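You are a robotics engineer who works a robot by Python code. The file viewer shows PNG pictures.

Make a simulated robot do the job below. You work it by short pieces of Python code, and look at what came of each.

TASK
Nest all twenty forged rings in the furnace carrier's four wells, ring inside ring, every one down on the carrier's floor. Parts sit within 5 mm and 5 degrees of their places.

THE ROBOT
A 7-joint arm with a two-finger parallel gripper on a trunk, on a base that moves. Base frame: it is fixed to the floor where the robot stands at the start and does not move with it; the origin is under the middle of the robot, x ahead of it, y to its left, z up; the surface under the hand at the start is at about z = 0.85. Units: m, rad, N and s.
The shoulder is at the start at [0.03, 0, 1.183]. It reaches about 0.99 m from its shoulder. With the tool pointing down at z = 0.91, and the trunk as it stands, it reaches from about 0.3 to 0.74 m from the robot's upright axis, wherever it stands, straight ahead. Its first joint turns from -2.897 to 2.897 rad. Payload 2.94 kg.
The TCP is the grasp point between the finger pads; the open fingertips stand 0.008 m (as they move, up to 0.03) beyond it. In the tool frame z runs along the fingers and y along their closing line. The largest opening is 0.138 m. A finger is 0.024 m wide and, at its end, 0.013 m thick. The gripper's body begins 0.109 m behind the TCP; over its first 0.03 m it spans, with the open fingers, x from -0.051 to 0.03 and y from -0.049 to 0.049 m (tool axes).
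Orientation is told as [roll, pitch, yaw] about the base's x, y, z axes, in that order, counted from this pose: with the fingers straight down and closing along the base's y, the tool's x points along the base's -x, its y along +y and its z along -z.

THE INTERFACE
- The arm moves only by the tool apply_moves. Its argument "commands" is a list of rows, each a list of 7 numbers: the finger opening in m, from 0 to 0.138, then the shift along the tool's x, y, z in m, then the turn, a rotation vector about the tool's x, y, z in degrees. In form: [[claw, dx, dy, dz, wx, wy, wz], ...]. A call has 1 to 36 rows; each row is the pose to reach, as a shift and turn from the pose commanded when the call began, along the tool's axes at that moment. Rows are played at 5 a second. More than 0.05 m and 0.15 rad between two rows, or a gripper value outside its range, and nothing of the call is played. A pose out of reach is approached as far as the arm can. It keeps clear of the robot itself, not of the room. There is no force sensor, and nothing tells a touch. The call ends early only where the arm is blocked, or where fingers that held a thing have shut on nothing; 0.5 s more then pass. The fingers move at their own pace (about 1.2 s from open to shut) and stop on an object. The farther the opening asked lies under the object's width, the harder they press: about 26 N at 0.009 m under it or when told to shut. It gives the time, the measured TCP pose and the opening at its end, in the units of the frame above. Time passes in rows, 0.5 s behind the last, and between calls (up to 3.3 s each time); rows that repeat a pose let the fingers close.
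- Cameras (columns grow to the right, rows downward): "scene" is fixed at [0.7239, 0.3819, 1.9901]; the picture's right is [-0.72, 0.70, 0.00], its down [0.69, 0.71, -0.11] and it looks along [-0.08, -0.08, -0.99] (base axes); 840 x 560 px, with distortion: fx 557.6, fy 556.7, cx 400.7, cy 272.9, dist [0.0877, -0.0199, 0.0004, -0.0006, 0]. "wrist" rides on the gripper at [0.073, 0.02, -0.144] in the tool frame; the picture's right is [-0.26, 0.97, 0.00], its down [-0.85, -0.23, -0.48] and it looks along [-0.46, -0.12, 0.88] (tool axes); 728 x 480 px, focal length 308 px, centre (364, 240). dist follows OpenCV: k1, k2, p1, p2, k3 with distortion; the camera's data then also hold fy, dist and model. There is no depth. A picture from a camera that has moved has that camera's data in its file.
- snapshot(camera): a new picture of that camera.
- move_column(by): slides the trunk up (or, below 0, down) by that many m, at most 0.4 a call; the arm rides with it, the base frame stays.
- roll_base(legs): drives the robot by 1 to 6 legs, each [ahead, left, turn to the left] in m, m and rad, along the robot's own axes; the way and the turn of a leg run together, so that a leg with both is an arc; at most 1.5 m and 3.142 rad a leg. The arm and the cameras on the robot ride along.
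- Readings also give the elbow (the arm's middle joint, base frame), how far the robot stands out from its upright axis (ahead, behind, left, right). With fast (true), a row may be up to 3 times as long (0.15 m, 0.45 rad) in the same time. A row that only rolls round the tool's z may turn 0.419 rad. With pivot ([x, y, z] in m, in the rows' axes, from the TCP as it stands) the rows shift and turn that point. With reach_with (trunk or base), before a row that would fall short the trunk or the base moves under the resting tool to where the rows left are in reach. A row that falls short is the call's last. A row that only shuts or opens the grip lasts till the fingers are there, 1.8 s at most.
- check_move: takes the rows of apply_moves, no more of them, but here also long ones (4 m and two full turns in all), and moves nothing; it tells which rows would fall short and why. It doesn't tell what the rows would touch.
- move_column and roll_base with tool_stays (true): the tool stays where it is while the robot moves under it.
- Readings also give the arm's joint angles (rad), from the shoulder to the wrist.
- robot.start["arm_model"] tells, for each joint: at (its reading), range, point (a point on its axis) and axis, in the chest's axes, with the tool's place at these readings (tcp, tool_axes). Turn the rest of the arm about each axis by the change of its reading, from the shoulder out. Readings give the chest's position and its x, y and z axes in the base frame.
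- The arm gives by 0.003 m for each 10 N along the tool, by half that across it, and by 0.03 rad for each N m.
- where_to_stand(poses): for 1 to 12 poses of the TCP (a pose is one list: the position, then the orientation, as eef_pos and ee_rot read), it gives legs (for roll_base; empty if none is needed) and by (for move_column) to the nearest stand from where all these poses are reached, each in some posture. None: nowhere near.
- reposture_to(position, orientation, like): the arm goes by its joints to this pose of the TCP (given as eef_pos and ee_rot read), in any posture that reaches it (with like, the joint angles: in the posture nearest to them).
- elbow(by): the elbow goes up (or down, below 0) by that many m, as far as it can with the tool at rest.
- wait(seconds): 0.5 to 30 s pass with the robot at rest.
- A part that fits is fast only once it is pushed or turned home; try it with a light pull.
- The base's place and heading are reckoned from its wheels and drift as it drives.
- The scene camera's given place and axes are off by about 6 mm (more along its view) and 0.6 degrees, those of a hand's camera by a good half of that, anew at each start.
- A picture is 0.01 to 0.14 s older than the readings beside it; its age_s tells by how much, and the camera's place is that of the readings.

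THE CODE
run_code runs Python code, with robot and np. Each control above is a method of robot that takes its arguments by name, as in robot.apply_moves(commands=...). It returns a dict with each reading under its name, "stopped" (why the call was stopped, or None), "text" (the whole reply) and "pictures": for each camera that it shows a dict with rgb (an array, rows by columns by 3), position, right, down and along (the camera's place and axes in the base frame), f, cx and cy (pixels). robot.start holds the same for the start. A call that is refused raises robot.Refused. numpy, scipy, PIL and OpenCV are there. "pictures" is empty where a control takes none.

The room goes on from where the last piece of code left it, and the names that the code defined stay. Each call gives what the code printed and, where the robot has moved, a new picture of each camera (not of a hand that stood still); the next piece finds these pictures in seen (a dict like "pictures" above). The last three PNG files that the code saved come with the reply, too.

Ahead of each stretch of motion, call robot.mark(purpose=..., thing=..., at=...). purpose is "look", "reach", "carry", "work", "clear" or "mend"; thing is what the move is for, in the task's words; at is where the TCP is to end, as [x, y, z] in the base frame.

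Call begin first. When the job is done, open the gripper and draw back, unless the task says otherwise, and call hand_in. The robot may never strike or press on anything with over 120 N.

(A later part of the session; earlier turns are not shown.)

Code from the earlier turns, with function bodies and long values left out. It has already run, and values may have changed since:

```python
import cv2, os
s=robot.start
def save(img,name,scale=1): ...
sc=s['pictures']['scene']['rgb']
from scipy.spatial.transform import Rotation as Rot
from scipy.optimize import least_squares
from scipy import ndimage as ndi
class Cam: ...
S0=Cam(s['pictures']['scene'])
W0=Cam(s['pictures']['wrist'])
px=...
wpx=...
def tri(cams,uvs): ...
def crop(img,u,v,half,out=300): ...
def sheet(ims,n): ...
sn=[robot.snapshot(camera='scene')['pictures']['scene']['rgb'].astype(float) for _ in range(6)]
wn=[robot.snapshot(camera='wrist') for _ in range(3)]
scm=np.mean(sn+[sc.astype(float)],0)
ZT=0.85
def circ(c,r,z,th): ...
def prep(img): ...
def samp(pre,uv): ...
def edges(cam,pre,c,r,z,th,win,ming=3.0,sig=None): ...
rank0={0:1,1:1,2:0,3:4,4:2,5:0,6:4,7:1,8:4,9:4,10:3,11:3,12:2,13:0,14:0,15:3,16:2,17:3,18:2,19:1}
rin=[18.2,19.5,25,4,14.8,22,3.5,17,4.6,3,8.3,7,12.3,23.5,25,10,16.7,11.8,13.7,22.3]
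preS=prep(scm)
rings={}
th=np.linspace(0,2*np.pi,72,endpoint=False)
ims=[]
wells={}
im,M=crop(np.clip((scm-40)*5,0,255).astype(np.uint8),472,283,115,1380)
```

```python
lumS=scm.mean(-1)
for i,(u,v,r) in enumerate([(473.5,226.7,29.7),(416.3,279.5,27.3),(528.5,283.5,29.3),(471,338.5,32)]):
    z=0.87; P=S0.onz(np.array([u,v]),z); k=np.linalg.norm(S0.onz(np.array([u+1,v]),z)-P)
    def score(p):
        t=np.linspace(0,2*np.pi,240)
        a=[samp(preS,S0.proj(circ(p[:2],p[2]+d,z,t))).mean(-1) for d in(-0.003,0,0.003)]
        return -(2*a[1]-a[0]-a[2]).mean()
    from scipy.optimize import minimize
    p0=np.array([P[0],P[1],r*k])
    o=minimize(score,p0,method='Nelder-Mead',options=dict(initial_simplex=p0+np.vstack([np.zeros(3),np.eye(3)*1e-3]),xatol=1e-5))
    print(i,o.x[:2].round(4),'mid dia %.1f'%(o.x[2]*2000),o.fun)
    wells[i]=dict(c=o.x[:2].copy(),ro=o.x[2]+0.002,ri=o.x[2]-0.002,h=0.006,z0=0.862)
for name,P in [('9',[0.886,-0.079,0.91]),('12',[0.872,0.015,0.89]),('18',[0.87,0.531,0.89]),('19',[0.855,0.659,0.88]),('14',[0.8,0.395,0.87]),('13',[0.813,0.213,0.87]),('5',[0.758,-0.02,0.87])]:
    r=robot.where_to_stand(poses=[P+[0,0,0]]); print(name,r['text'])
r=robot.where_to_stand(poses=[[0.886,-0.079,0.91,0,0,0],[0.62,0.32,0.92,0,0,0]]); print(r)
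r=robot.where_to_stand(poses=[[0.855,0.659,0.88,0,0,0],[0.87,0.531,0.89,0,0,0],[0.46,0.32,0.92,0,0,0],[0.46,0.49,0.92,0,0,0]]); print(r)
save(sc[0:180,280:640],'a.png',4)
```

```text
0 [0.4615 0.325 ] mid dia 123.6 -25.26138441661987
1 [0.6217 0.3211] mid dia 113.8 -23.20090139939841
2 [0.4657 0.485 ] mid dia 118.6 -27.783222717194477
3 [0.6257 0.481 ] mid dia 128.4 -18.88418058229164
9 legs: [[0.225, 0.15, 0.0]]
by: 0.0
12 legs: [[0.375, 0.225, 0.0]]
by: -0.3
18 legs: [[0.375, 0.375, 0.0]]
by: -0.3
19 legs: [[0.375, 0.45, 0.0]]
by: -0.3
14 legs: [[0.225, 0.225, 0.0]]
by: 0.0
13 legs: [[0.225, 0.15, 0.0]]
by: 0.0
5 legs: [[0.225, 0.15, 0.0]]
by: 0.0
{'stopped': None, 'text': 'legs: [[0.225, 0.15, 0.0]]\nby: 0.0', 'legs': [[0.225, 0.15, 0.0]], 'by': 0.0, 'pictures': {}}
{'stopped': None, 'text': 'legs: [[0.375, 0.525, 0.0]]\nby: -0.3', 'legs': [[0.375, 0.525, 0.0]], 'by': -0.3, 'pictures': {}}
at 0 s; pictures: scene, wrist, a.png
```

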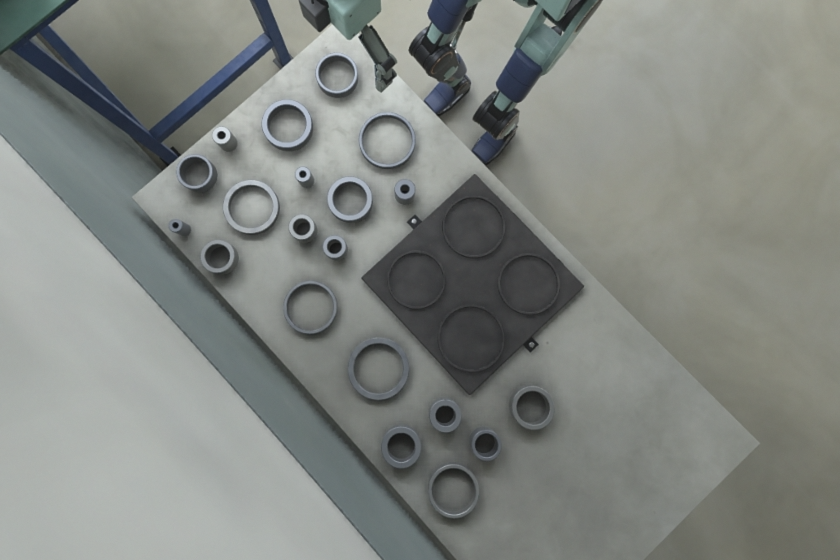

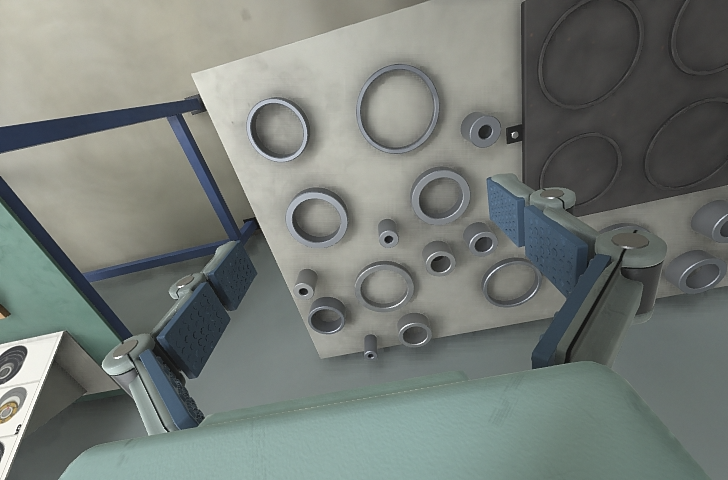

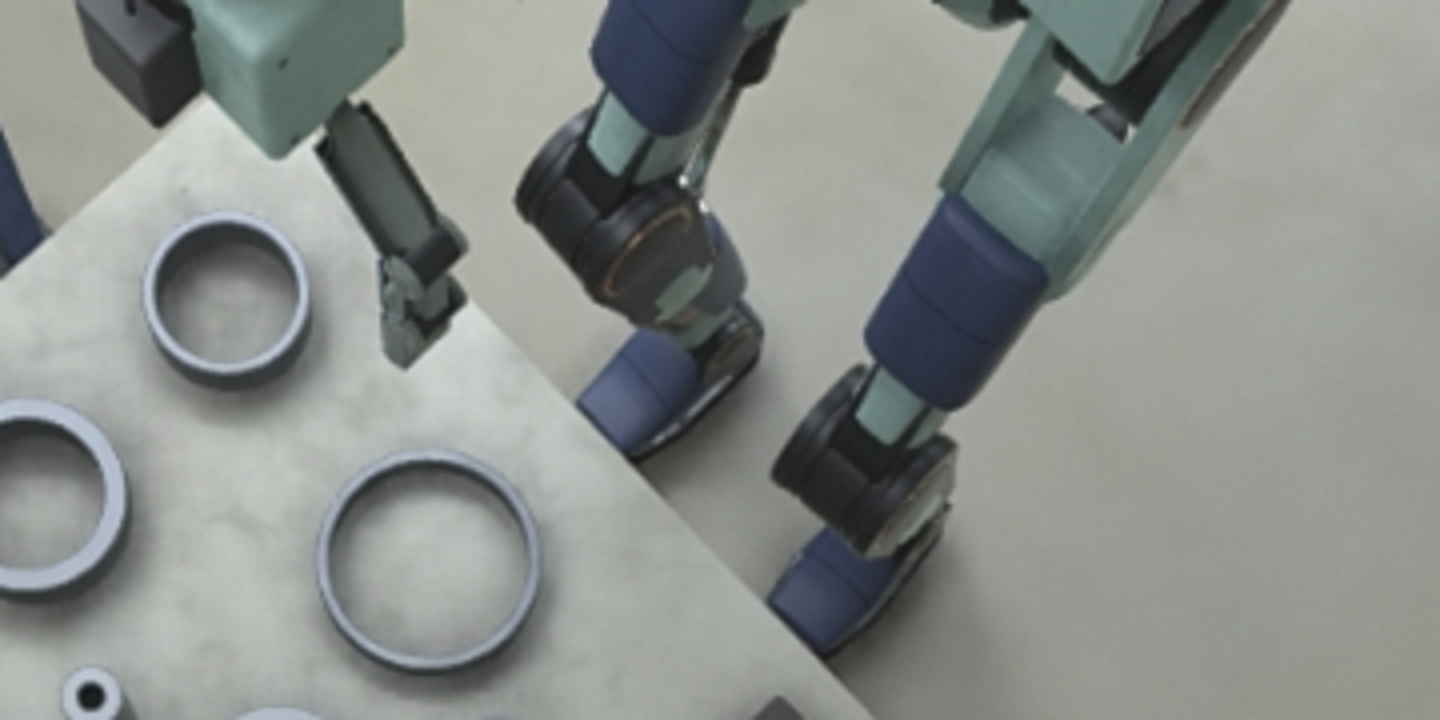

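```python
R0=np.diag([-1.,1,-1])
def Rtool(rpy): return Rot.from_euler('xyz',rpy).as_matrix()@R0
def rpy_of(R): return Rot.from_matrix(R@R0).as_euler('xyz')
p0=np.array(s['eef_pos']);Rt=Rtool(s['ee_rot'])
camT=Rt.T@(W0.pos-p0); camR=Rt.T@W0.R
print(camT,camR)
for y in(-0.069,0.069):
    for x in(0.012,-0.012):
        print(x,y,W0.proj(p0+Rt@np.array([x,y,0.008])))
wm=np.mean([a['pictures']['wrist']['rgb'].astype(float) for a in wn]+[W0.rgb.astype(float)],0)
def gridcrop(img,u,v,half,out=720,step=5):
    im,M=crop(img,u,v,half,out); im=np.ascontiguousarray(im)
    for a in range(int(u-half)//step*step,int(u+half)+1,step):
        x=int(round(M[0,0]*a+M[0,2])); cv2.line(im,(x,0),(x,8),(255,0,0),1)
        if a%(2*step)==0: cv2.putText(im,str(a),(x-12,20),0,0.4,(255,0,0),1)
        for b in range(int(v-half)//step*step,int(v+half)+1,step):
            y=int(round(M[1,1]*b+M[1,2])); cv2.circle(im,(x,y),1,(255,255,0),-1)
    for b in range(int(v-half)//step*step,int(v+half)+1,step):
        y=int(round(M[1,1]*b+M[1,2]))
        if b%(2*step)==0: cv2.putText(im,str(b),(2,y+4),0,0.4,(255,0,0),1)
    return im
w8=np.clip(wm*1.4,0,255).astype(np.uint8)
save(np.hstack([gridcrop(w8,232,275,45),gridcrop(w8,510,210,45)]),'a.png')
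print('table edge',[W0.onz(np.array(uv),0.85).round(4) for uv in[(191.5,73),(430,0),(320.5,358.5)]],[S0.onz(np.array(uv),0.85).round(4) for uv in[(400,78),(500,180),(759,443)]])
for uv in[(473,118),(482,160),(497,82),(515,46),(555,20)]:
    d=S0.ray(np.array(uv,float)); print(uv,[(S0.pos+d*(y-S0.pos[1])/d[1]).round(3) for y in(0.07,0.12,0.17)])
print([ (a['pictures']['wrist']['position'],a['pictures']['wrist']['along']) for a in wn])
```

```text
[ 0.07218666  0.02018647 -0.14321583] [[-0.26340849 -0.84801207 -0.45988204]
 [ 0.9646831  -0.23232944 -0.12413521]
 [-0.00157597 -0.4763387   0.87926046]]
0.012 -0.069 [237.60026958 239.51484205]
-0.012 -0.069 [255.89609862 273.86830308]
0.012 0.069 [489.02259578 175.53618231]
-0.012 0.069 [492.4551712  217.70683524]
table edge [array([ 0.3496, -0.182 ,  0.85  ]), array([0.3562, 0.1442, 0.85  ]), array([ 0.923 , -0.1954,  0.85  ])] [array([ 0.3437, -0.0098,  0.85  ]), array([0.3488, 0.2942, 0.85  ]), array([0.3706, 1.006 , 0.85  ])]
(473, 118) [array([0.12 , 0.07 , 0.386]), array([0.217, 0.12 , 0.643]), array([0.314, 0.17 , 0.9  ])]
(482, 160) [array([-0.095,  0.07 , -0.476]), array([ 0.036,  0.12 , -0.08 ]), array([0.167, 0.17 , 0.315])]
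(497, 82) [array([0.052, 0.07 , 0.518]), array([0.16 , 0.12 , 0.754]), array([0.267, 0.17 , 0.99 ])]
(515, 46) [array([0.029, 0.07 , 0.675]), array([0.14 , 0.12 , 0.886]), array([0.252, 0.17 , 1.097])]
(555, 20) [array([-0.149,  0.07 ,  0.573]), array([-0.009,  0.12 ,  0.8  ]), array([0.131, 0.17 , 1.027])]
[(array([0.4122, 0.0426, 1.3274]), array([ 0.4581, -0.1224, -0.8804])), (array([0.4122, 0.0426, 1.3274]), array([ 0.4581, -0.1224, -0.8804])), (array([0.4122, 0.0426, 1.3274]), array([ 0.4581, -0.1224, -0.8804]))]
at 0 s; pictures: a.png
```

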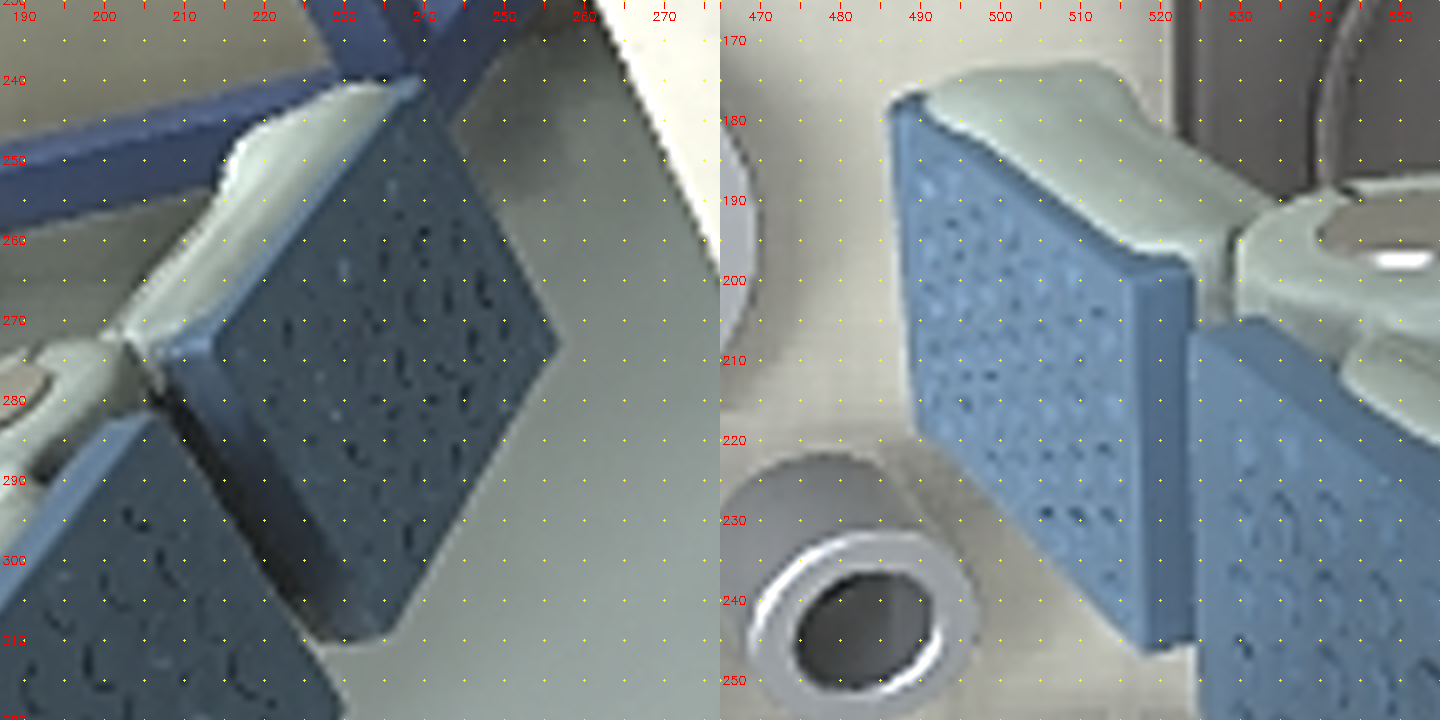

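```python
import copy, time
from scipy.sparse import lil_matrix
# objects: shape (ro,ri,h) per name ; place (x,y) per (name,tag); level 'T' table / 'F' floor
shape={i:np.array([r['ro'],r['ri'],r['h']]) for i,r in rings.items()}
place={(i,'T'):r['c'].copy() for i,r in rings.items()}
for i,w in wells.items():
    shape['w%d'%i]=np.array([w['ro'],w['ri'],0.006]); place[('w%d'%i,'F')]=w['c'].copy()
level={'T':0.85,'F':0.862}
state=set(place.keys())
cal=dict(w=np.zeros(6),s=np.zeros(6)); stands={0:np.zeros(3)}; stand=0
views=[]
def gripmask(rgb):
    im=cv2.GaussianBlur(rgb.astype(np.float32),(0,0),1.2); r,g,b=im[...,0],im[...,1],im[...,2]
    m=((b>1.32*r+3)|(g>1.13*r+2))
    m=cv2.morphologyEx(m.astype(np.uint8),cv2.MORPH_OPEN,np.ones((3,3),np.uint8))
    return cv2.dilate(m,np.ones((7,7),np.uint8))>0
def tipz(gap): return 0.008+np.sqrt(0.01-(gap/2-0.006)**2)-np.sqrt(0.01-0.063**2)
def mount(w=None):
    w=cal['w'] if w is None else w
    return camT+w[:3],Rot.from_rotvec(w[3:]).as_matrix()@camR
def toolcam(w=None):
    c=W0.copy(); c.pos,c.R=mount(w); return c
def fingermask(gap):
    c=toolcam(); m=np.zeros((480,728),np.uint8); tz=tipz(gap)
    for sg in(-1,1):
        for (z0,z1,t0,t1,hw) in[(0.001,-0.03,0.012,0.022,0.0125),(-0.022,-0.08,0.027,0.035,0.016)]:
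            P=np.array([[x,sg*(gap/2+y),tz+z] for x in(-hw,hw) for z,t in((z0,t0),(z1,t1)) for y in(-0.0008,t)])
            cv2.fillConvexPoly(m,cv2.convexHull(c.proj(P).round().astype(np.int32)),1)
    return cv2.dilate(m,np.ones((3,3),np.uint8))>0
def addview(p,kind,gap=None,img=None,keep=True):
    c=Cam(p); img=c.rgb if img is None else img
    v=dict(kind=kind,cam=c,pre=prep(img),state=set(state),stand=stand,d=np.zeros(6),gap=gap,held=None,obs=[])
    v['mask']=gripmask(c.rgb)
    if kind=='w':
        v['Rt']=c.R@camR.T; v['pt']=c.pos-v['Rt']@camT
        v['mask']|=fingermask(gap)
    if keep: views.append(v)
    return v
def standT(b):
    Rz=Rot.from_rotvec([0,0,b[2]]).as_matrix(); o=np.array([0.55,0.4,0])
    return Rz,o-Rz@o+np.array([b[0],b[1],0])
def vtool(v,d=None,b=None):
    d=v['d'] if d is None else d; b=stands[v['stand']] if b is None else b
    Rz,t=standT(b)
    return Rz@(v['pt']+d[:3])+t,Rz@Rot.from_rotvec(d[3:]).as_matrix()@v['Rt']
def vcam(v,w=None,sc_=None,d=None,b=None):
    c=v['cam'].copy()
    if v['kind']=='s':
        q=cal['s'] if sc_ is None else sc_
        c.pos=c.pos+q[:3]; c.R=Rot.from_rotvec(q[3:]).as_matrix()@c.R
    else:
        p,R=vtool(v,d,b); t,Rm=mount(w); c.pos=p+R@t; c.R=R@Rm
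    return c
def occluded(P,C,objs,eps=0.0004):
    occ=np.zeros(len(P),bool); D=C-P
    for (c,ro,ri,z0,z1) in objs:
        zlo=np.maximum(P[:,2],z0)+eps
        act=zlo<z1
        if not act.any(): continue
        zs=zlo[:,None]+(z1-zlo)[:,None]*np.linspace(0,1,25)[None]
        t=(zs-P[:,2:3])/D[:,2:3]
        r=np.hypot(P[:,0:1]+t*D[:,0:1]-c[0],P[:,1:2]+t*D[:,1:2]-c[1])
        occ|=act&(r.min(1)<ro)&(r.max(1)>ri)
    return occ
def geom(key):
    sh=shape[key[0]]; z0=level[key[1][0]]
    return (place[key],sh[0],sh[1],z0,z0+sh[2])
def measure(v,win,keys=None):
    cam=vcam(v); obs=[]
    G={k:geom(k) for k in v['state']}
    for key in (keys or v['state']):
        c,ro,ri,z0,z1=G[key]
        q=(np.array([c[0],c[1],z1])-cam.pos)@cam.R
        if q[2]<0.05: continue
        uv=cam.proj(np.array([c[0],c[1],z1])); H,W=v['mask'].shape
        if not(-60<uv[0]<W+60 and -60<uv[1]<H+60): continue
        others=[(g[0],g[1]+0.0015,g[2]-0.0015,g[3],g[4]) for k,g in G.items() if k!=key and np.linalg.norm(g[0]-c)<0.25]+v.get('extra',[])
        isw=isinstance(key[0],str)
        for j,(r,z,top) in enumerate([(ro,z1,1),(ri,z1,1),(ro,z0,0),(ri,z0,0)]):
            n=int(np.clip(2*np.pi*r*cam.f/q[2]/3,10,48)); t=np.linspace(0,2*np.pi,n,endpoint=False)
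            P=circ(c,r,z,t); vis=~occluded(P,cam.pos,others)
            if not top:
                vis&=~occluded(P,cam.pos,[(c,ro-1e-5,ri+1e-5,z0,z1)])
                # wall must be seen some pixels wide
                pt=cam.onz(cam.proj(P),z1); wpx_=abs(np.hypot(pt[:,0]-c[0],pt[:,1]-c[1])-r)*cam.f/q[2]
                vis&=wpx_>3
            t=t[vis]
            if len(t)==0: continue
            e,nn,ok,g=edges(cam,v['pre'],c,r,z,t,win,ming=2.5 if isw else 5)
            ei=np.clip(e.round().astype(int),0,[W-1,H-1]); ok&=~v['mask'][ei[:,1],ei[:,0]]
            if ok.sum(): obs.append((key,j,t[ok],e[ok],nn[ok]))
    v['obs']=obs
def overlay(v,keys=None,scale=2,gain=1.0,box=None):
    cam=vcam(v); img=np.clip(v['cam'].rgb*gain,0,255).astype(np.uint8)
    im=cv2.resize(img,None,fx=scale,fy=scale,interpolation=cv2.INTER_CUBIC)
    G={k:geom(k) for k in v['state']}; t=np.linspace(0,2*np.pi,60,endpoint=False)
    for key in keys or v['state']:
        c,ro,ri,z0,z1=G[key]
        for r,z,col in[(ro,z1,(255,0,0)),(ri,z1,(255,0,0)),(ro,z0,(255,255,0)),(ri,z0,(255,255,0))]:
            P=circ(c,r,z,t); P=P[~occluded(P,cam.pos,[(g[0],g[1]-1e-5,g[2]+1e-5,g[3],g[4]) for g in G.values()]+v.get('extra',[]))]
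            P=P[((P-cam.pos)@cam.R)[:,2]>0.03]
            for u in cam.proj(P):
                if abs(u).max()<3000: cv2.circle(im,tuple(int(round((a+0.5)*scale-0.5)) for a in u),1,col,-1)
    if v.get('heldpts') is not None:
        for u in v['heldpts']: cv2.circle(im,tuple(int(round((a+0.5)*scale-0.5)) for a in u),1,(0,255,0),-1)
    if box: im=im[box[1]*scale:box[3]*scale,box[0]*scale:box[2]*scale]
    return im
padobs=[(1,-1,(239.8,240.3)),(-1,-1,(257.2,272.8)),(1,1,(486,178)),(-1,1,(489.3,218.3))]
def bundle(vs,free=('w','s','level','shape','place','d','stand'),keys=None,verbose=True,dsig=(0.0004,0.002)):
    idx={};x0=[];pm=[];ps=[]
    def add(n,val,mean,sig):
        val=np.atleast_1d(val); idx[n]=slice(len(x0),len(x0)+len(val)); x0.extend(val); pm.extend(np.broadcast_to(mean,val.shape)); ps.extend(np.broadcast_to(sig,val.shape))
    if 'w' in free: add('w',cal['w'],0,[0.003]*3+[0.006]*3)
    if 's' in free: add('s',cal['s'],0,[0.006,0.006,0.012]+[0.011]*3)
    if 'level' in free: add('T',level['T'],0.85,0.004); add('F',level['F'],0.862,0.01)
    ks={o[0] for v in vs for o in v['obs']}
    if keys is not None: ks&=set(keys)
    for k in ks:
        if 'place' in free: add(('p',k),place[k],place[k],0.02)
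        if 'shape' in free and ('sh',k[0]) not in idx: add(('sh',k[0]),shape[k[0]],shape[k[0]],[0.003,0.003,0.004])
    for i,v in enumerate(vs):
        if v['kind']=='w':
            if 'd' in free: add(('d',i),v['d'],0,[dsig[0]]*3+[dsig[1]]*3)
            if 'stand' in free and v['stand']>0 and ('b',v['stand']) not in idx: add(('b',v['stand']),stands[v['stand']],0,[0.03,0.03,0.05])
    x0,pm,ps=map(np.array,(x0,pm,ps)); N=len(x0)
    g=lambda x,n,df: x[idx[n]] if n in idx else df
    def camof(x,i,v): return vcam(v,g(x,'w',None),g(x,'s',None),g(x,('d',i),None),g(x,('b',v['stand']),None))
    def pts(x,o):
        key,j,t,e,n=o; sh=g(x,('sh',key[0]),shape[key[0]]); L=key[1][0]; z0=float(np.ravel(g(x,L,level[L]))[0])
        return circ(g(x,('p',key),place[key]),sh[j%2],z0+(sh[2] if j<2 else 0),t)
    def padres(x):
        c=toolcam(g(x,'w',None))
        return np.concatenate([c.proj(np.array([a*0.0116,b*0.069,0.008]))-uv for a,b,uv in padobs])/0.25
    x=x0.copy()
    for it in range(7):
        A=np.diag(1/ps**2); B=-(x-pm)/ps**2; allr=[]
        if 'w' in idx:
            r=padres(x); cols=np.arange(N)[idx['w']]; J=np.stack([(padres(x+np.eye(1,N,c)[0]*1e-6)-r)/1e-6 for c in cols],1)
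            A[np.ix_(cols,cols)]+=J.T@J; B[cols]-=J.T@r
        for i,v in enumerate(vs):
            if not v['obs']: allr.append(np.zeros(1)); continue
            cam=camof(x,i,v); P=np.vstack([pts(x,o) for o in v['obs']]); E=np.vstack([o[3] for o in v['obs']]); Nn=np.vstack([o[4] for o in v['obs']])
            rf=lambda cam,P:((cam.proj(P)-E)*Nn).sum(1)
            r=rf(cam,P); J=np.zeros((len(r),N))
            for n in (['s'] if v['kind']=='s' else ['w',('d',i),('b',v['stand'])]):
                if n in idx:
                    for c in range(idx[n].start,idx[n].stop):
                        xx=x.copy();xx[c]+=1e-6; J[:,c]=(rf(camof(xx,i,v),P)-r)/1e-6
            JP=np.stack([(rf(cam,P+np.eye(3)[k]*1e-6)-r)/1e-6 for k in range(3)],1); a=0
            for key,j,t,e,n in v['obs']:
                sl=slice(a,a+len(t)); a+=len(t)
                if ('p',key) in idx: J[sl,idx[('p',key)]]=JP[sl,:2]
                if ('sh',key[0]) in idx:
                    c=idx[('sh',key[0])].start; J[sl,c+j%2]=JP[sl,0]*np.cos(t)+JP[sl,1]*np.sin(t)
                    if j<2: J[sl,c+2]=JP[sl,2]
                if key[1][0] in idx: J[sl,idx[key[1][0]].start]=JP[sl,2]
            wgt=1/(1+(r/0.4)**2)/0.8**2
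            A+=J.T@(J*wgt[:,None]); B-=J.T@(wgt*r); allr.append(r)
        x=x+np.linalg.solve(A,B)
    sd=np.sqrt(np.diag(np.linalg.inv(A)))
    for n,sl in idx.items():
        if n in('w','s'): cal[n]=x[sl].copy()
        elif n in('T','F'): level[n]=float(x[sl][0])
        elif n[0]=='p': place[n[1]]=x[sl].copy()
        elif n[0]=='sh': shape[n[1]]=x[sl].copy()
        elif n[0]=='d': vs[n[1]]['d']=x[sl].copy()
        elif n[0]=='b': stands[n[1]]=x[sl].copy()
    if verbose: print('median res',[round(float(np.median(abs(r))),2) for r in allr][-12:])
    return {n:sd[sl] for n,sl in idx.items()}
vS=addview(s['pictures']['scene'],'s',img=scm); vW=addview(s['pictures']['wrist'],'w',0.138,img=wm)
# coarse start from the hand-picked centres
def f(x):
    cw=vcam(vW,w=x[:6]); cs=vcam(vS,sc_=x[6:12]); r=[]
    for i,uv in wpx.items():
        us=S0.proj(np.r_[rings[i]['c'],0.85+rings[i]['h']])
        r+=list((cw.proj(cs.onz(us,x[12]+rank0[i]*x[13]))-np.array(uv)+0.25)/0.7)
    c=toolcam(x[:6])
    r+=list(np.concatenate([c.proj(np.array([a*0.0116,b*0.069,0.008]))-uv for a,b,uv in padobs])/0.3)
    return np.r_[r,x[:12]/np.array([.003]*3+[.006]*3+[.006,.006,.012]+[.011]*3)]
o=least_squares(f,np.r_[np.zeros(12),0.87,0.01],x_scale=1e-3); print(o.x.round(4),o.fun.round(1))
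cal['w']=o.x[:6];cal['s']=o.x[6:12]
cs=vcam(vS)
for k in place:
    z=geom(k)[4]; place[k]=cs.onz(S0.proj(np.r_[place[k],z]),z)[:2]
save(overlay(vW),'a.png')
```

```text
[ 1.700e-03  1.200e-03 -2.700e-03  3.000e-03 -7.000e-04 -4.000e-04
  2.600e-03 -1.900e-03 -1.200e-03  9.100e-03 -1.600e-03  3.800e-03
  8.602e-01  8.900e-03] [-0.5 -0.5  0.   0.3 -0.6  1.7  0.4 -0.1 -0.   0.2 -1.5  0.1  1.  -0.5
 -0.8  0.6  1.1 -0.8  0.4 -0.4  0.6 -1.6 -0.  -1.1  0.1  0.6 -0.4  1.5
  0.2 -0.1 -0.4  0.1 -0.1  0.7  0.3 -0.8  0.6  0.4 -0.9  0.5 -0.1 -0.1
  0.4 -0.3 -0.1  0.8 -0.1  0.3]
at 0 s; pictures: a.png
```

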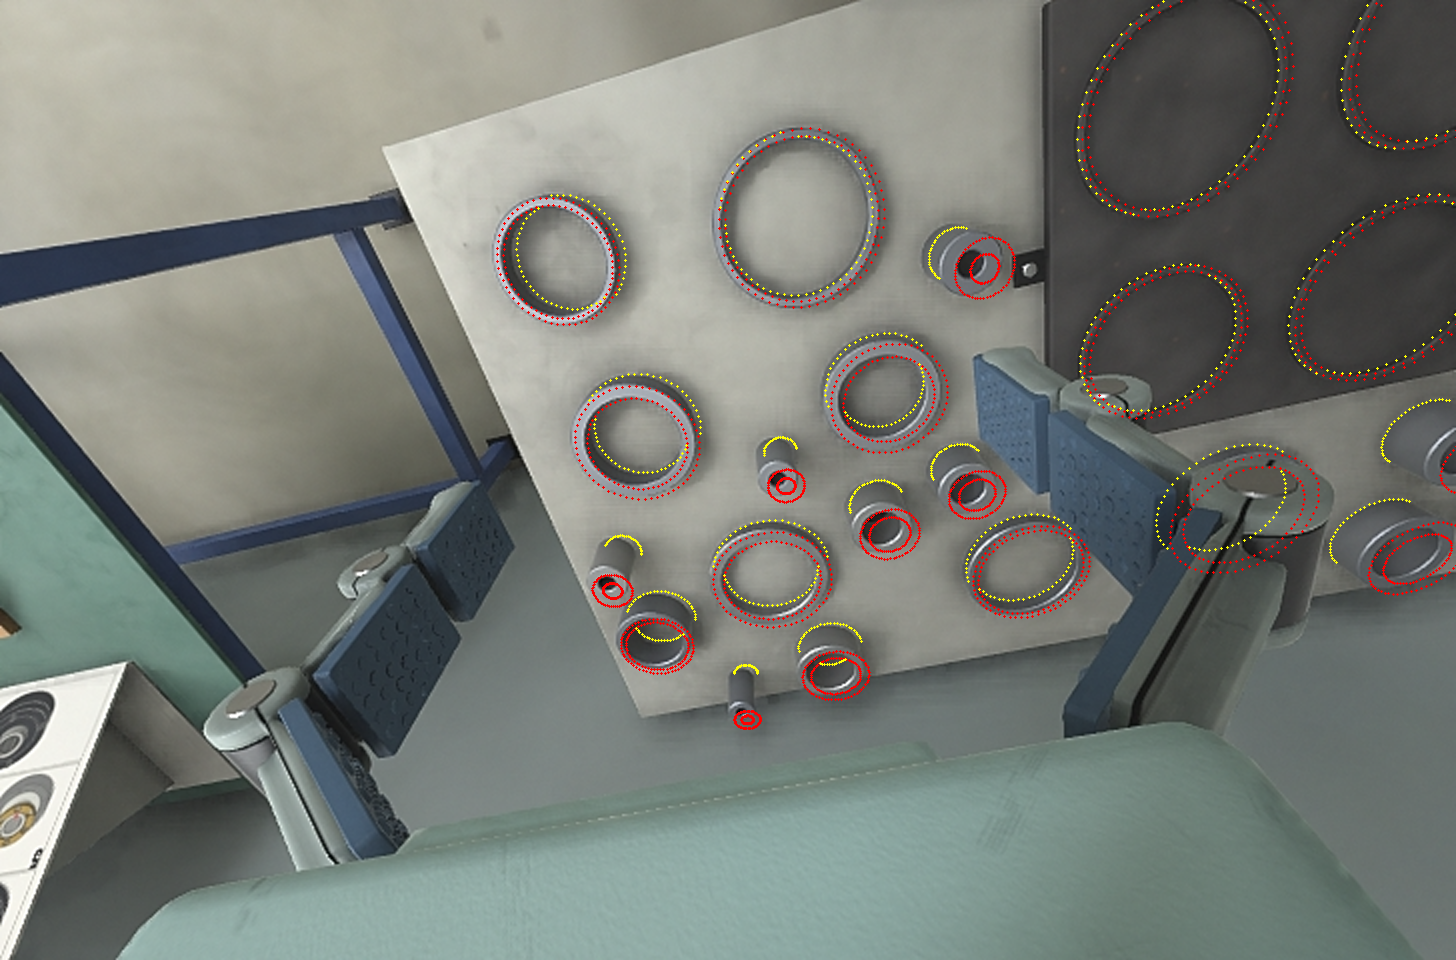

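```python
uvS={k:cs.proj(np.r_[place[k],geom(k)[4]]) for k in place}
level['T']=0.845; level['F']=0.857
for i in rings: shape[i][2]=0.0152+0.0089*rank0[i]
for k in place: place[k]=cs.onz(uvS[k],geom(k)[4])[:2]
for win in(2,1.5,1.2,1.0):
    for v in views: measure(v,win if v['kind']=='w' else 1.0)
    sd=bundle(views)
def report(sd=None):
    print('cal',{k:(v*1000).round(1) for k,v in cal.items()},level,stands)
    for k in sorted(state,key=lambda k:-shape[k[0]][0]):
        sh=shape[k[0]]; print(k,place[k].round(4),'OD %.1f ID %.1f h %.1f'%(sh[0]*2000,sh[1]*2000,sh[2]*1000))
report(); print(sd['T'],sd['w'])
save(overlay(vW),'a.png'); save(overlay(vS,scale=3,box=(140,40,600,540)),'b.png')
```

```text
median res [0.13, 0.24]
median res [0.14, 0.2]
median res [0.13, 0.19]
median res [0.13, 0.19]
cal {'w': array([ 1.2,  1.4, -2.9,  3.8,  2.4,  0.1]), 's': array([ 0.2,  2.5, -6.6,  2.6, -2.7,  4.6])} {'T': 0.8493593908783642, 'F': 0.8620519987582262} {0: array([0., 0., 0.])}
('w3', 'F') [0.6285 0.4859] OD 131.6 ID 124.8 h 2.7
('w0', 'F') [0.466  0.3292] OD 127.3 ID 118.8 h 5.0
('w2', 'F') [0.4692 0.4888] OD 122.4 ID 114.0 h 4.6
(14, 'T') [0.8022 0.401 ] OD 120.6 ID 98.3 h 15.2
('w1', 'F') [0.6255 0.3261] OD 117.0 ID 109.6 h 3.7
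(2, 'T') [0.4668 0.0764] OD 114.1 ID 105.4 h 14.8
(5, 'T') [ 0.7635 -0.015 ] OD 110.3 ID 89.3 h 13.6
(13, 'T') [0.8172 0.2181] OD 104.5 ID 95.0 h 11.3
(1, 'T') [ 0.5932 -0.0874] OD 99.6 ID 80.0 h 23.3
(19, 'T') [0.8567 0.6649] OD 96.1 ID 82.7 h 24.0
(7, 'T') [0.6081 0.1141] OD 90.1 ID 69.4 h 21.7
(0, 'T') [ 0.4464 -0.0942] OD 84.2 ID 75.1 h 24.3
(16, 'T') [0.6382 0.6612] OD 81.5 ID 63.1 h 28.3
(18, 'T') [0.8727 0.538 ] OD 76.3 ID 53.0 h 29.2
(4, 'T') [ 0.7947 -0.1381] OD 69.7 ID 58.9 h 30.3
(12, 'T') [0.8777 0.0199] OD 65.5 ID 48.5 h 29.6
(15, 'T') [0.7702 0.5543] OD 60.8 ID 38.1 h 37.0
(17, 'T') [0.7523 0.6466] OD 56.2 ID 43.3 h 36.3
(10, 'T') [0.7184 0.0934] OD 50.2 ID 33.6 h 37.8
(11, 'T') [0.6988 0.1672] OD 45.6 ID 28.6 h 37.6
(8, 'T') [0.5187 0.1818] OD 40.9 ID 18.0 h 46.8
(3, 'T') [ 0.7059 -0.1486] OD 34.9 ID 15.8 h 46.6
(6, 'T') [0.6442 0.0195] OD 30.7 ID 13.7 h 46.6
(9, 'T') [ 0.8926 -0.076 ] OD 25.8 ID 11.1 h 45.4
[0.00230092] [0.00039565 0.00047714 0.00025993 0.0021765  0.00247453 0.00142095]
at 0 s; pictures: a.png, b.png
```

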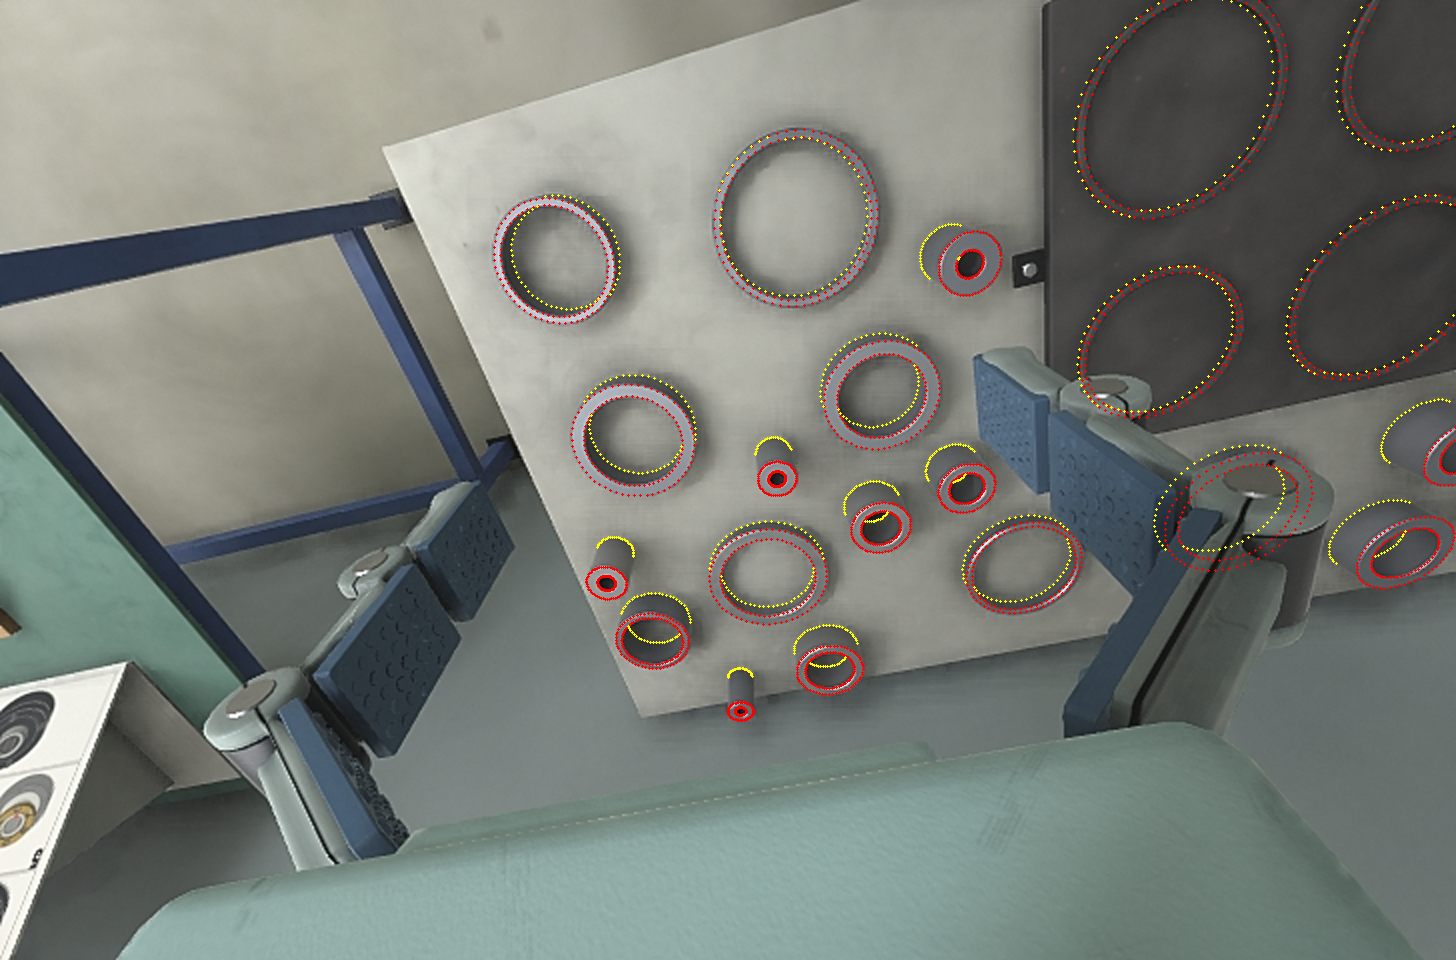

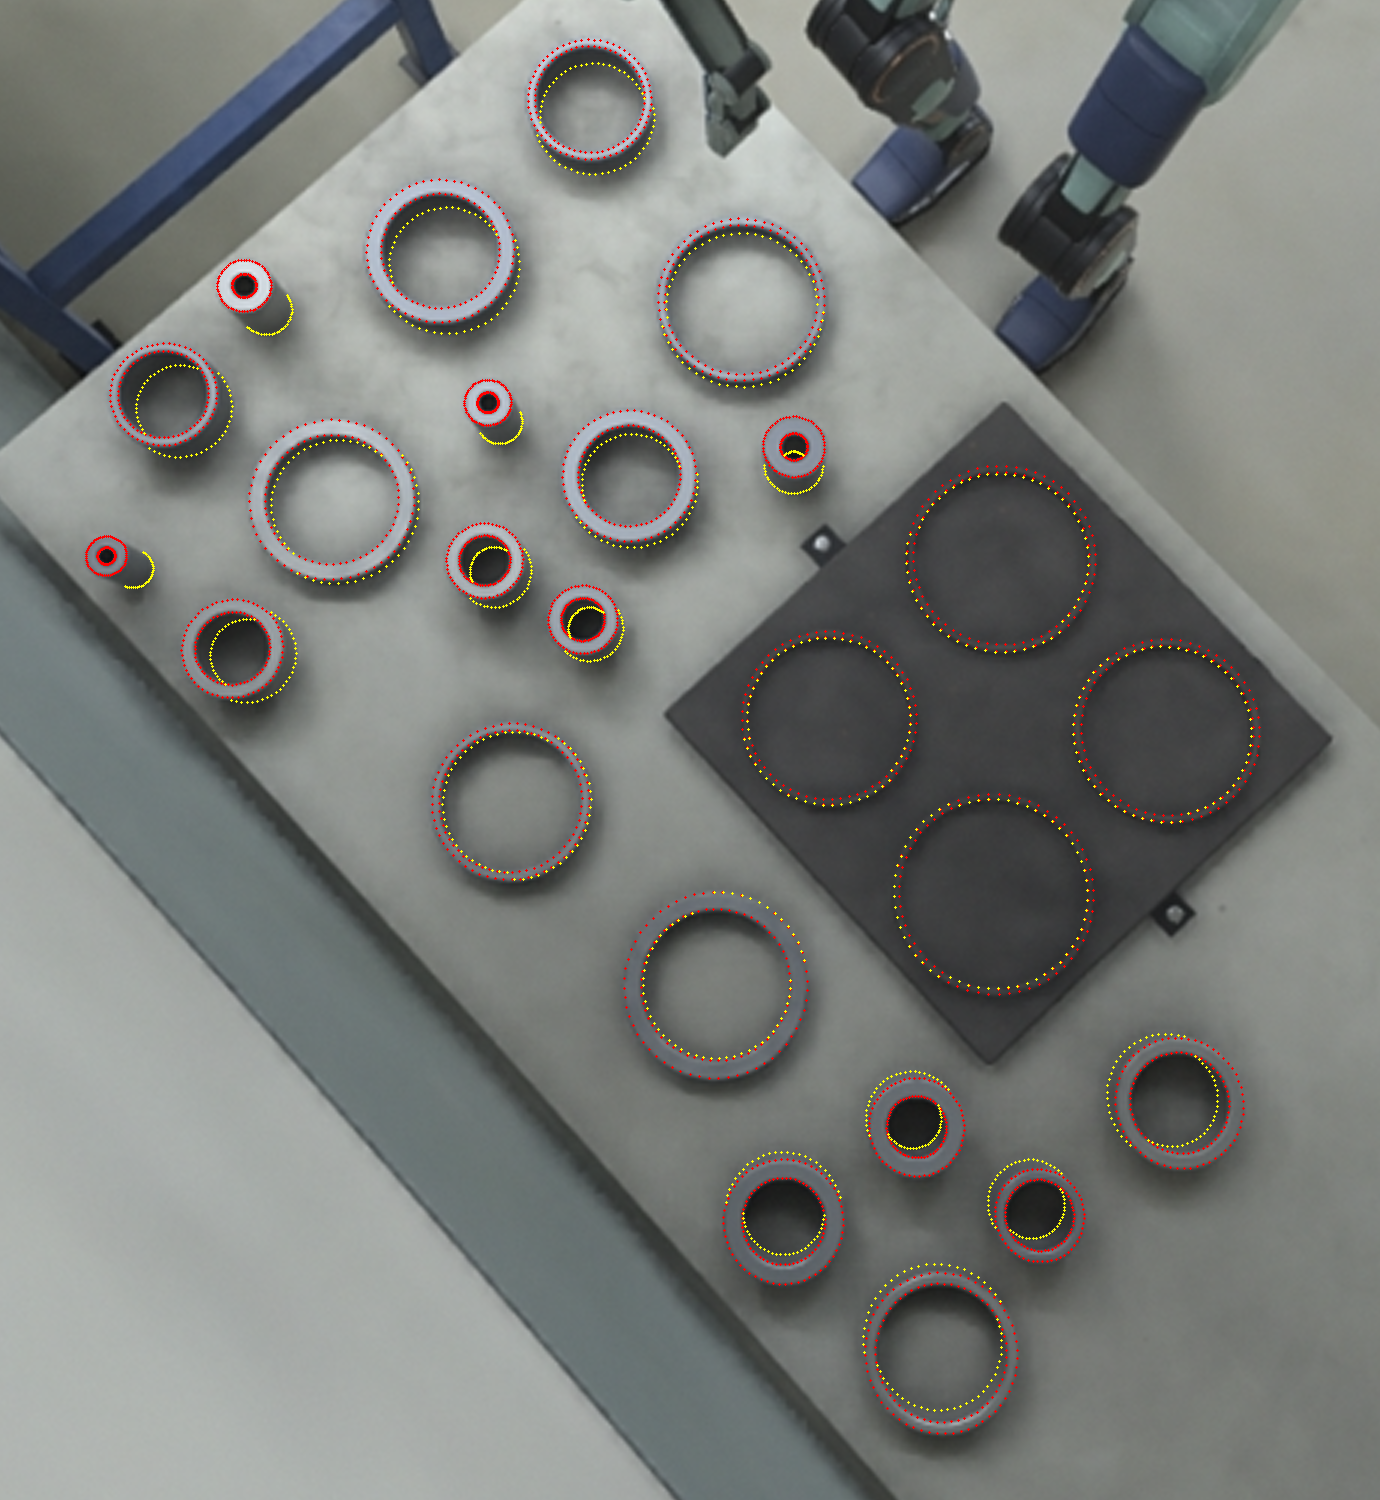

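```python
from scipy.spatial.transform import Slerp
HR=[0.015,0.023,0.031,0.039,0.047]
for i in rings: shape[i][2]=HR[rank0[i]]-0.0003
last=s; log=[]
cmdP=np.array(s['eef_pos']); cmdR=Rtool([0,0,0]); cmdG=0.138
def Rlean(yaw,tilt): return Rtool([0,-np.radians(tilt),np.radians(yaw)])
def cur(): return np.array(last['eef_pos']),Rtool(last['ee_rot'])
def blend(W,rad):
    W=[np.array(w,float) for w in W]; pts=[W[0]]
    for i in range(1,len(W)-1):
        a,b,c=W[i-1],W[i],W[i+1]; la,lc=np.linalg.norm(a-b),np.linalg.norm(c-b)
        ra,rc=rad[i-1]; ra=min(ra,la*(1 if i==1 else .5)); rc=min(rc,lc*(1 if i==len(W)-2 else .5))
        A=b+(a-b)/max(la,1e-9)*ra; C=b+(c-b)/max(lc,1e-9)*rc
        for t in np.linspace(0,1,20): pts.append((1-t)**2*A+2*t*(1-t)*b+t*t*C)
    pts.append(W[-1]); pts=np.array(pts)
    L=np.r_[0,np.cumsum(np.linalg.norm(np.diff(pts,axis=0),axis=1)+1e-12)]
    u=np.linspace(0,L[-1],400)
    return np.stack([np.interp(u,L,pts[:,k]) for k in range(3)],1),u
def sstep(x): x=np.clip(x,0,1); return x*x*(3-2*x)
def plan(W,rad,Ra,Rb,ga,gb,vmax=0.23,acc=0.45,turn=(0,0),gturn=None):
    P,u=blend(W,rad); L=u[-1]
    lin=np.clip((u-turn[0])/max(L-turn[0]-turn[1],1e-6),0,1); fr=0.5*lin+0.5*sstep(lin)
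    gt=gturn or turn; fg=np.clip((u-gt[0])/max(L-gt[0]-gt[1],1e-6),0,1)
    rv=Rot.from_matrix(Ra.T@Rb).as_rotvec(); ang=np.linalg.norm(rv); du=u[1]
    v=np.minimum(vmax,0.68/np.maximum(ang*np.gradient(fr,du),1e-9))
    T=np.gradient(P,du,axis=0); kap=np.linalg.norm(np.gradient(T,du,axis=0),axis=1)
    v=np.minimum(v,np.sqrt(0.9/np.maximum(ndi.uniform_filter1d(kap,9),1e-9))); v[0]=v[-1]=0
    for i in range(1,len(v)): v[i]=min(v[i],np.sqrt(v[i-1]**2+2*acc*du))
    for i in range(len(v)-2,-1,-1): v[i]=min(v[i],np.sqrt(v[i+1]**2+2*acc*0.7*du))
    t=np.r_[0,np.cumsum(2*du/(v[1:]+v[:-1]))]; n=max(int(np.ceil(t[-1]/0.2)),1)
    out=[]
    for tk in np.linspace(0,t[-1],n+1)[1:]:
        p=np.array([np.interp(tk,t,P[:,k]) for k in range(3)])
        out.append((p,Ra@Rot.from_rotvec(rv*np.interp(tk,t,fr)).as_matrix(),ga+(gb-ga)*np.interp(tk,t,fg)))
    # no opening steps under 3 mm
    gp=ga; res=[]
    for p,R,g in out:
        if abs(g-gb)<0.0035: g=gb if abs(g-ga)>1e-9 or abs(ga-gb)<1e-9 else gp
        elif abs(g-gp)<0.0035: g=gp
        gp=g; res.append((p,R,g))
    return res
def rows_of(poses,p,R):
    return [[float(np.clip(g,0,0.138))]+list(map(float,R.T@(q-p)))+list(map(float,np.degrees(Rot.from_matrix(R.T@Q).as_rotvec()))) for q,Q,g in poses]
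def play(poses,p,R):
    global last,cmdP,cmdR,cmdG
    rows=rows_of(poses,p,R)
    r=robot.apply_moves(commands=rows); last=r
    cmdP=cmdP+cmdR@np.array(rows[-1][1:4]); cmdR=cmdR@Rot.from_rotvec(np.radians(rows[-1][4:])).as_matrix(); cmdG=rows[-1][0]
    pm,Rm=cur(); log.append((cmdP.copy(),cmdR.copy(),pm,Rm,r['joint angles'],r['chest position'],r['finger_gap']))
    print('t %.1f rows %d'%(r['time_s'],len(rows)),'stop',r['stopped'],'pos',pm,'err',((pm-poses[-1][0])*1000).round(1),'rot err',(Rot.from_matrix(Rm@poses[-1][1].T).as_rotvec()*1000).round(0),'vs cmd',((pm-cmdP)*1000).round(1),(Rot.from_matrix(Rm@cmdR.T).as_rotvec()*1000).round(0),'gap',r['finger_gap'],'chest',r['chest position'])
    if r['stopped']: print(r['text'])
    return r
def grasp_pose(i,yaw,tilt,depth):
    """TCP so that the lowest finger corner lies depth under the ring's top when shut on it"""
    key=[k for k in state if k[0]==i][0]; c,ro,ri,z0,z1=geom(key); R=Rlean(yaw,tilt)
    fw=np.array([np.cos(np.radians(yaw)),np.sin(np.radians(yaw)),0])
    off=np.interp(tilt,[0,4,14,30],[0.012,0.012,0.0065,0.005])
    corner=np.r_[c,z1-depth]-fw*off
    return corner-R@np.array([0.012,0,tipz(2*ro-0.001)]),R
def clearance(i,yaw,tilt,gap,depth=0.008):
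    p,R=grasp_pose(i,yaw,tilt,depth); tz=tipz(gap); P=[]
    for z in np.linspace(0,0.075,16):
        t,hw=(0.013+z*0.4,0.012) if z<0.02 else (0.03,0.016)
        P+=[[x,sg*(gap/2+y),tz-z] for sg in(-1,1) for x in np.linspace(-hw,hw,5) for y in np.linspace(0,t,4)]
    P=p+np.array(P)@R.T; best=(1,None)
    for k in state:
        if k[0]==i: continue
        c,ro,ri,z0,z1=geom(k); d=np.hypot(np.maximum(np.linalg.norm(P[:,:2]-c,axis=1)-ro,0),np.maximum(P[:,2]-z1,0)).min()
        if d<best[0]: best=(d,k[0])
    return round(best[0]*1000),best[1]
def snapw(keep=True):
    p=robot.snapshot(camera='wrist')['pictures']['wrist']
    return addview(p,'w',last['finger_gap'],keep=keep)
print([(y,clearance(2,y,0,0.13)) for y in(-15,0,10,20,30)])
job=dict(i=2,yaw=10,tilt=0,depth=0.009,well='w0')
pg,Rg=grasp_pose(2,10,0,0.009); ph=pg+[0,0,0.04]
p,R=cur()
poses=plan([p,ph+[0,0,0.08],ph],[(0.2,0.07)],R,Rg,0.138,0.130,turn=(0,0.03))
print(robot.check_move(commands=rows_of(poses,p,R))['text'])
robot.mark(purpose='reach',thing='forged ring, 114 mm',at=[float(a) for a in pg])
play(poses,p,R)
v=snapw(); save(overlay(v),'a.png')
```

```text
[(-15, (1, 8)), (0, (17, 8)), (10, (33, 8)), (20, (44, 0)), (30, (56, 0))]
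every row is in reach
t 2.5 rows 10 stop None pos [0.4679 0.0776 0.9101] err [ 1.1  1.2 -1.6] rot err [-0.  1.  3.] vs cmd [ 0.6  1.7 -1.4] [2. 3. 3.] gap 0.1301 chest [-0.0002, -0.0007, 1.1842]
at 2 s; pictures: scene, wrist, a.png
```

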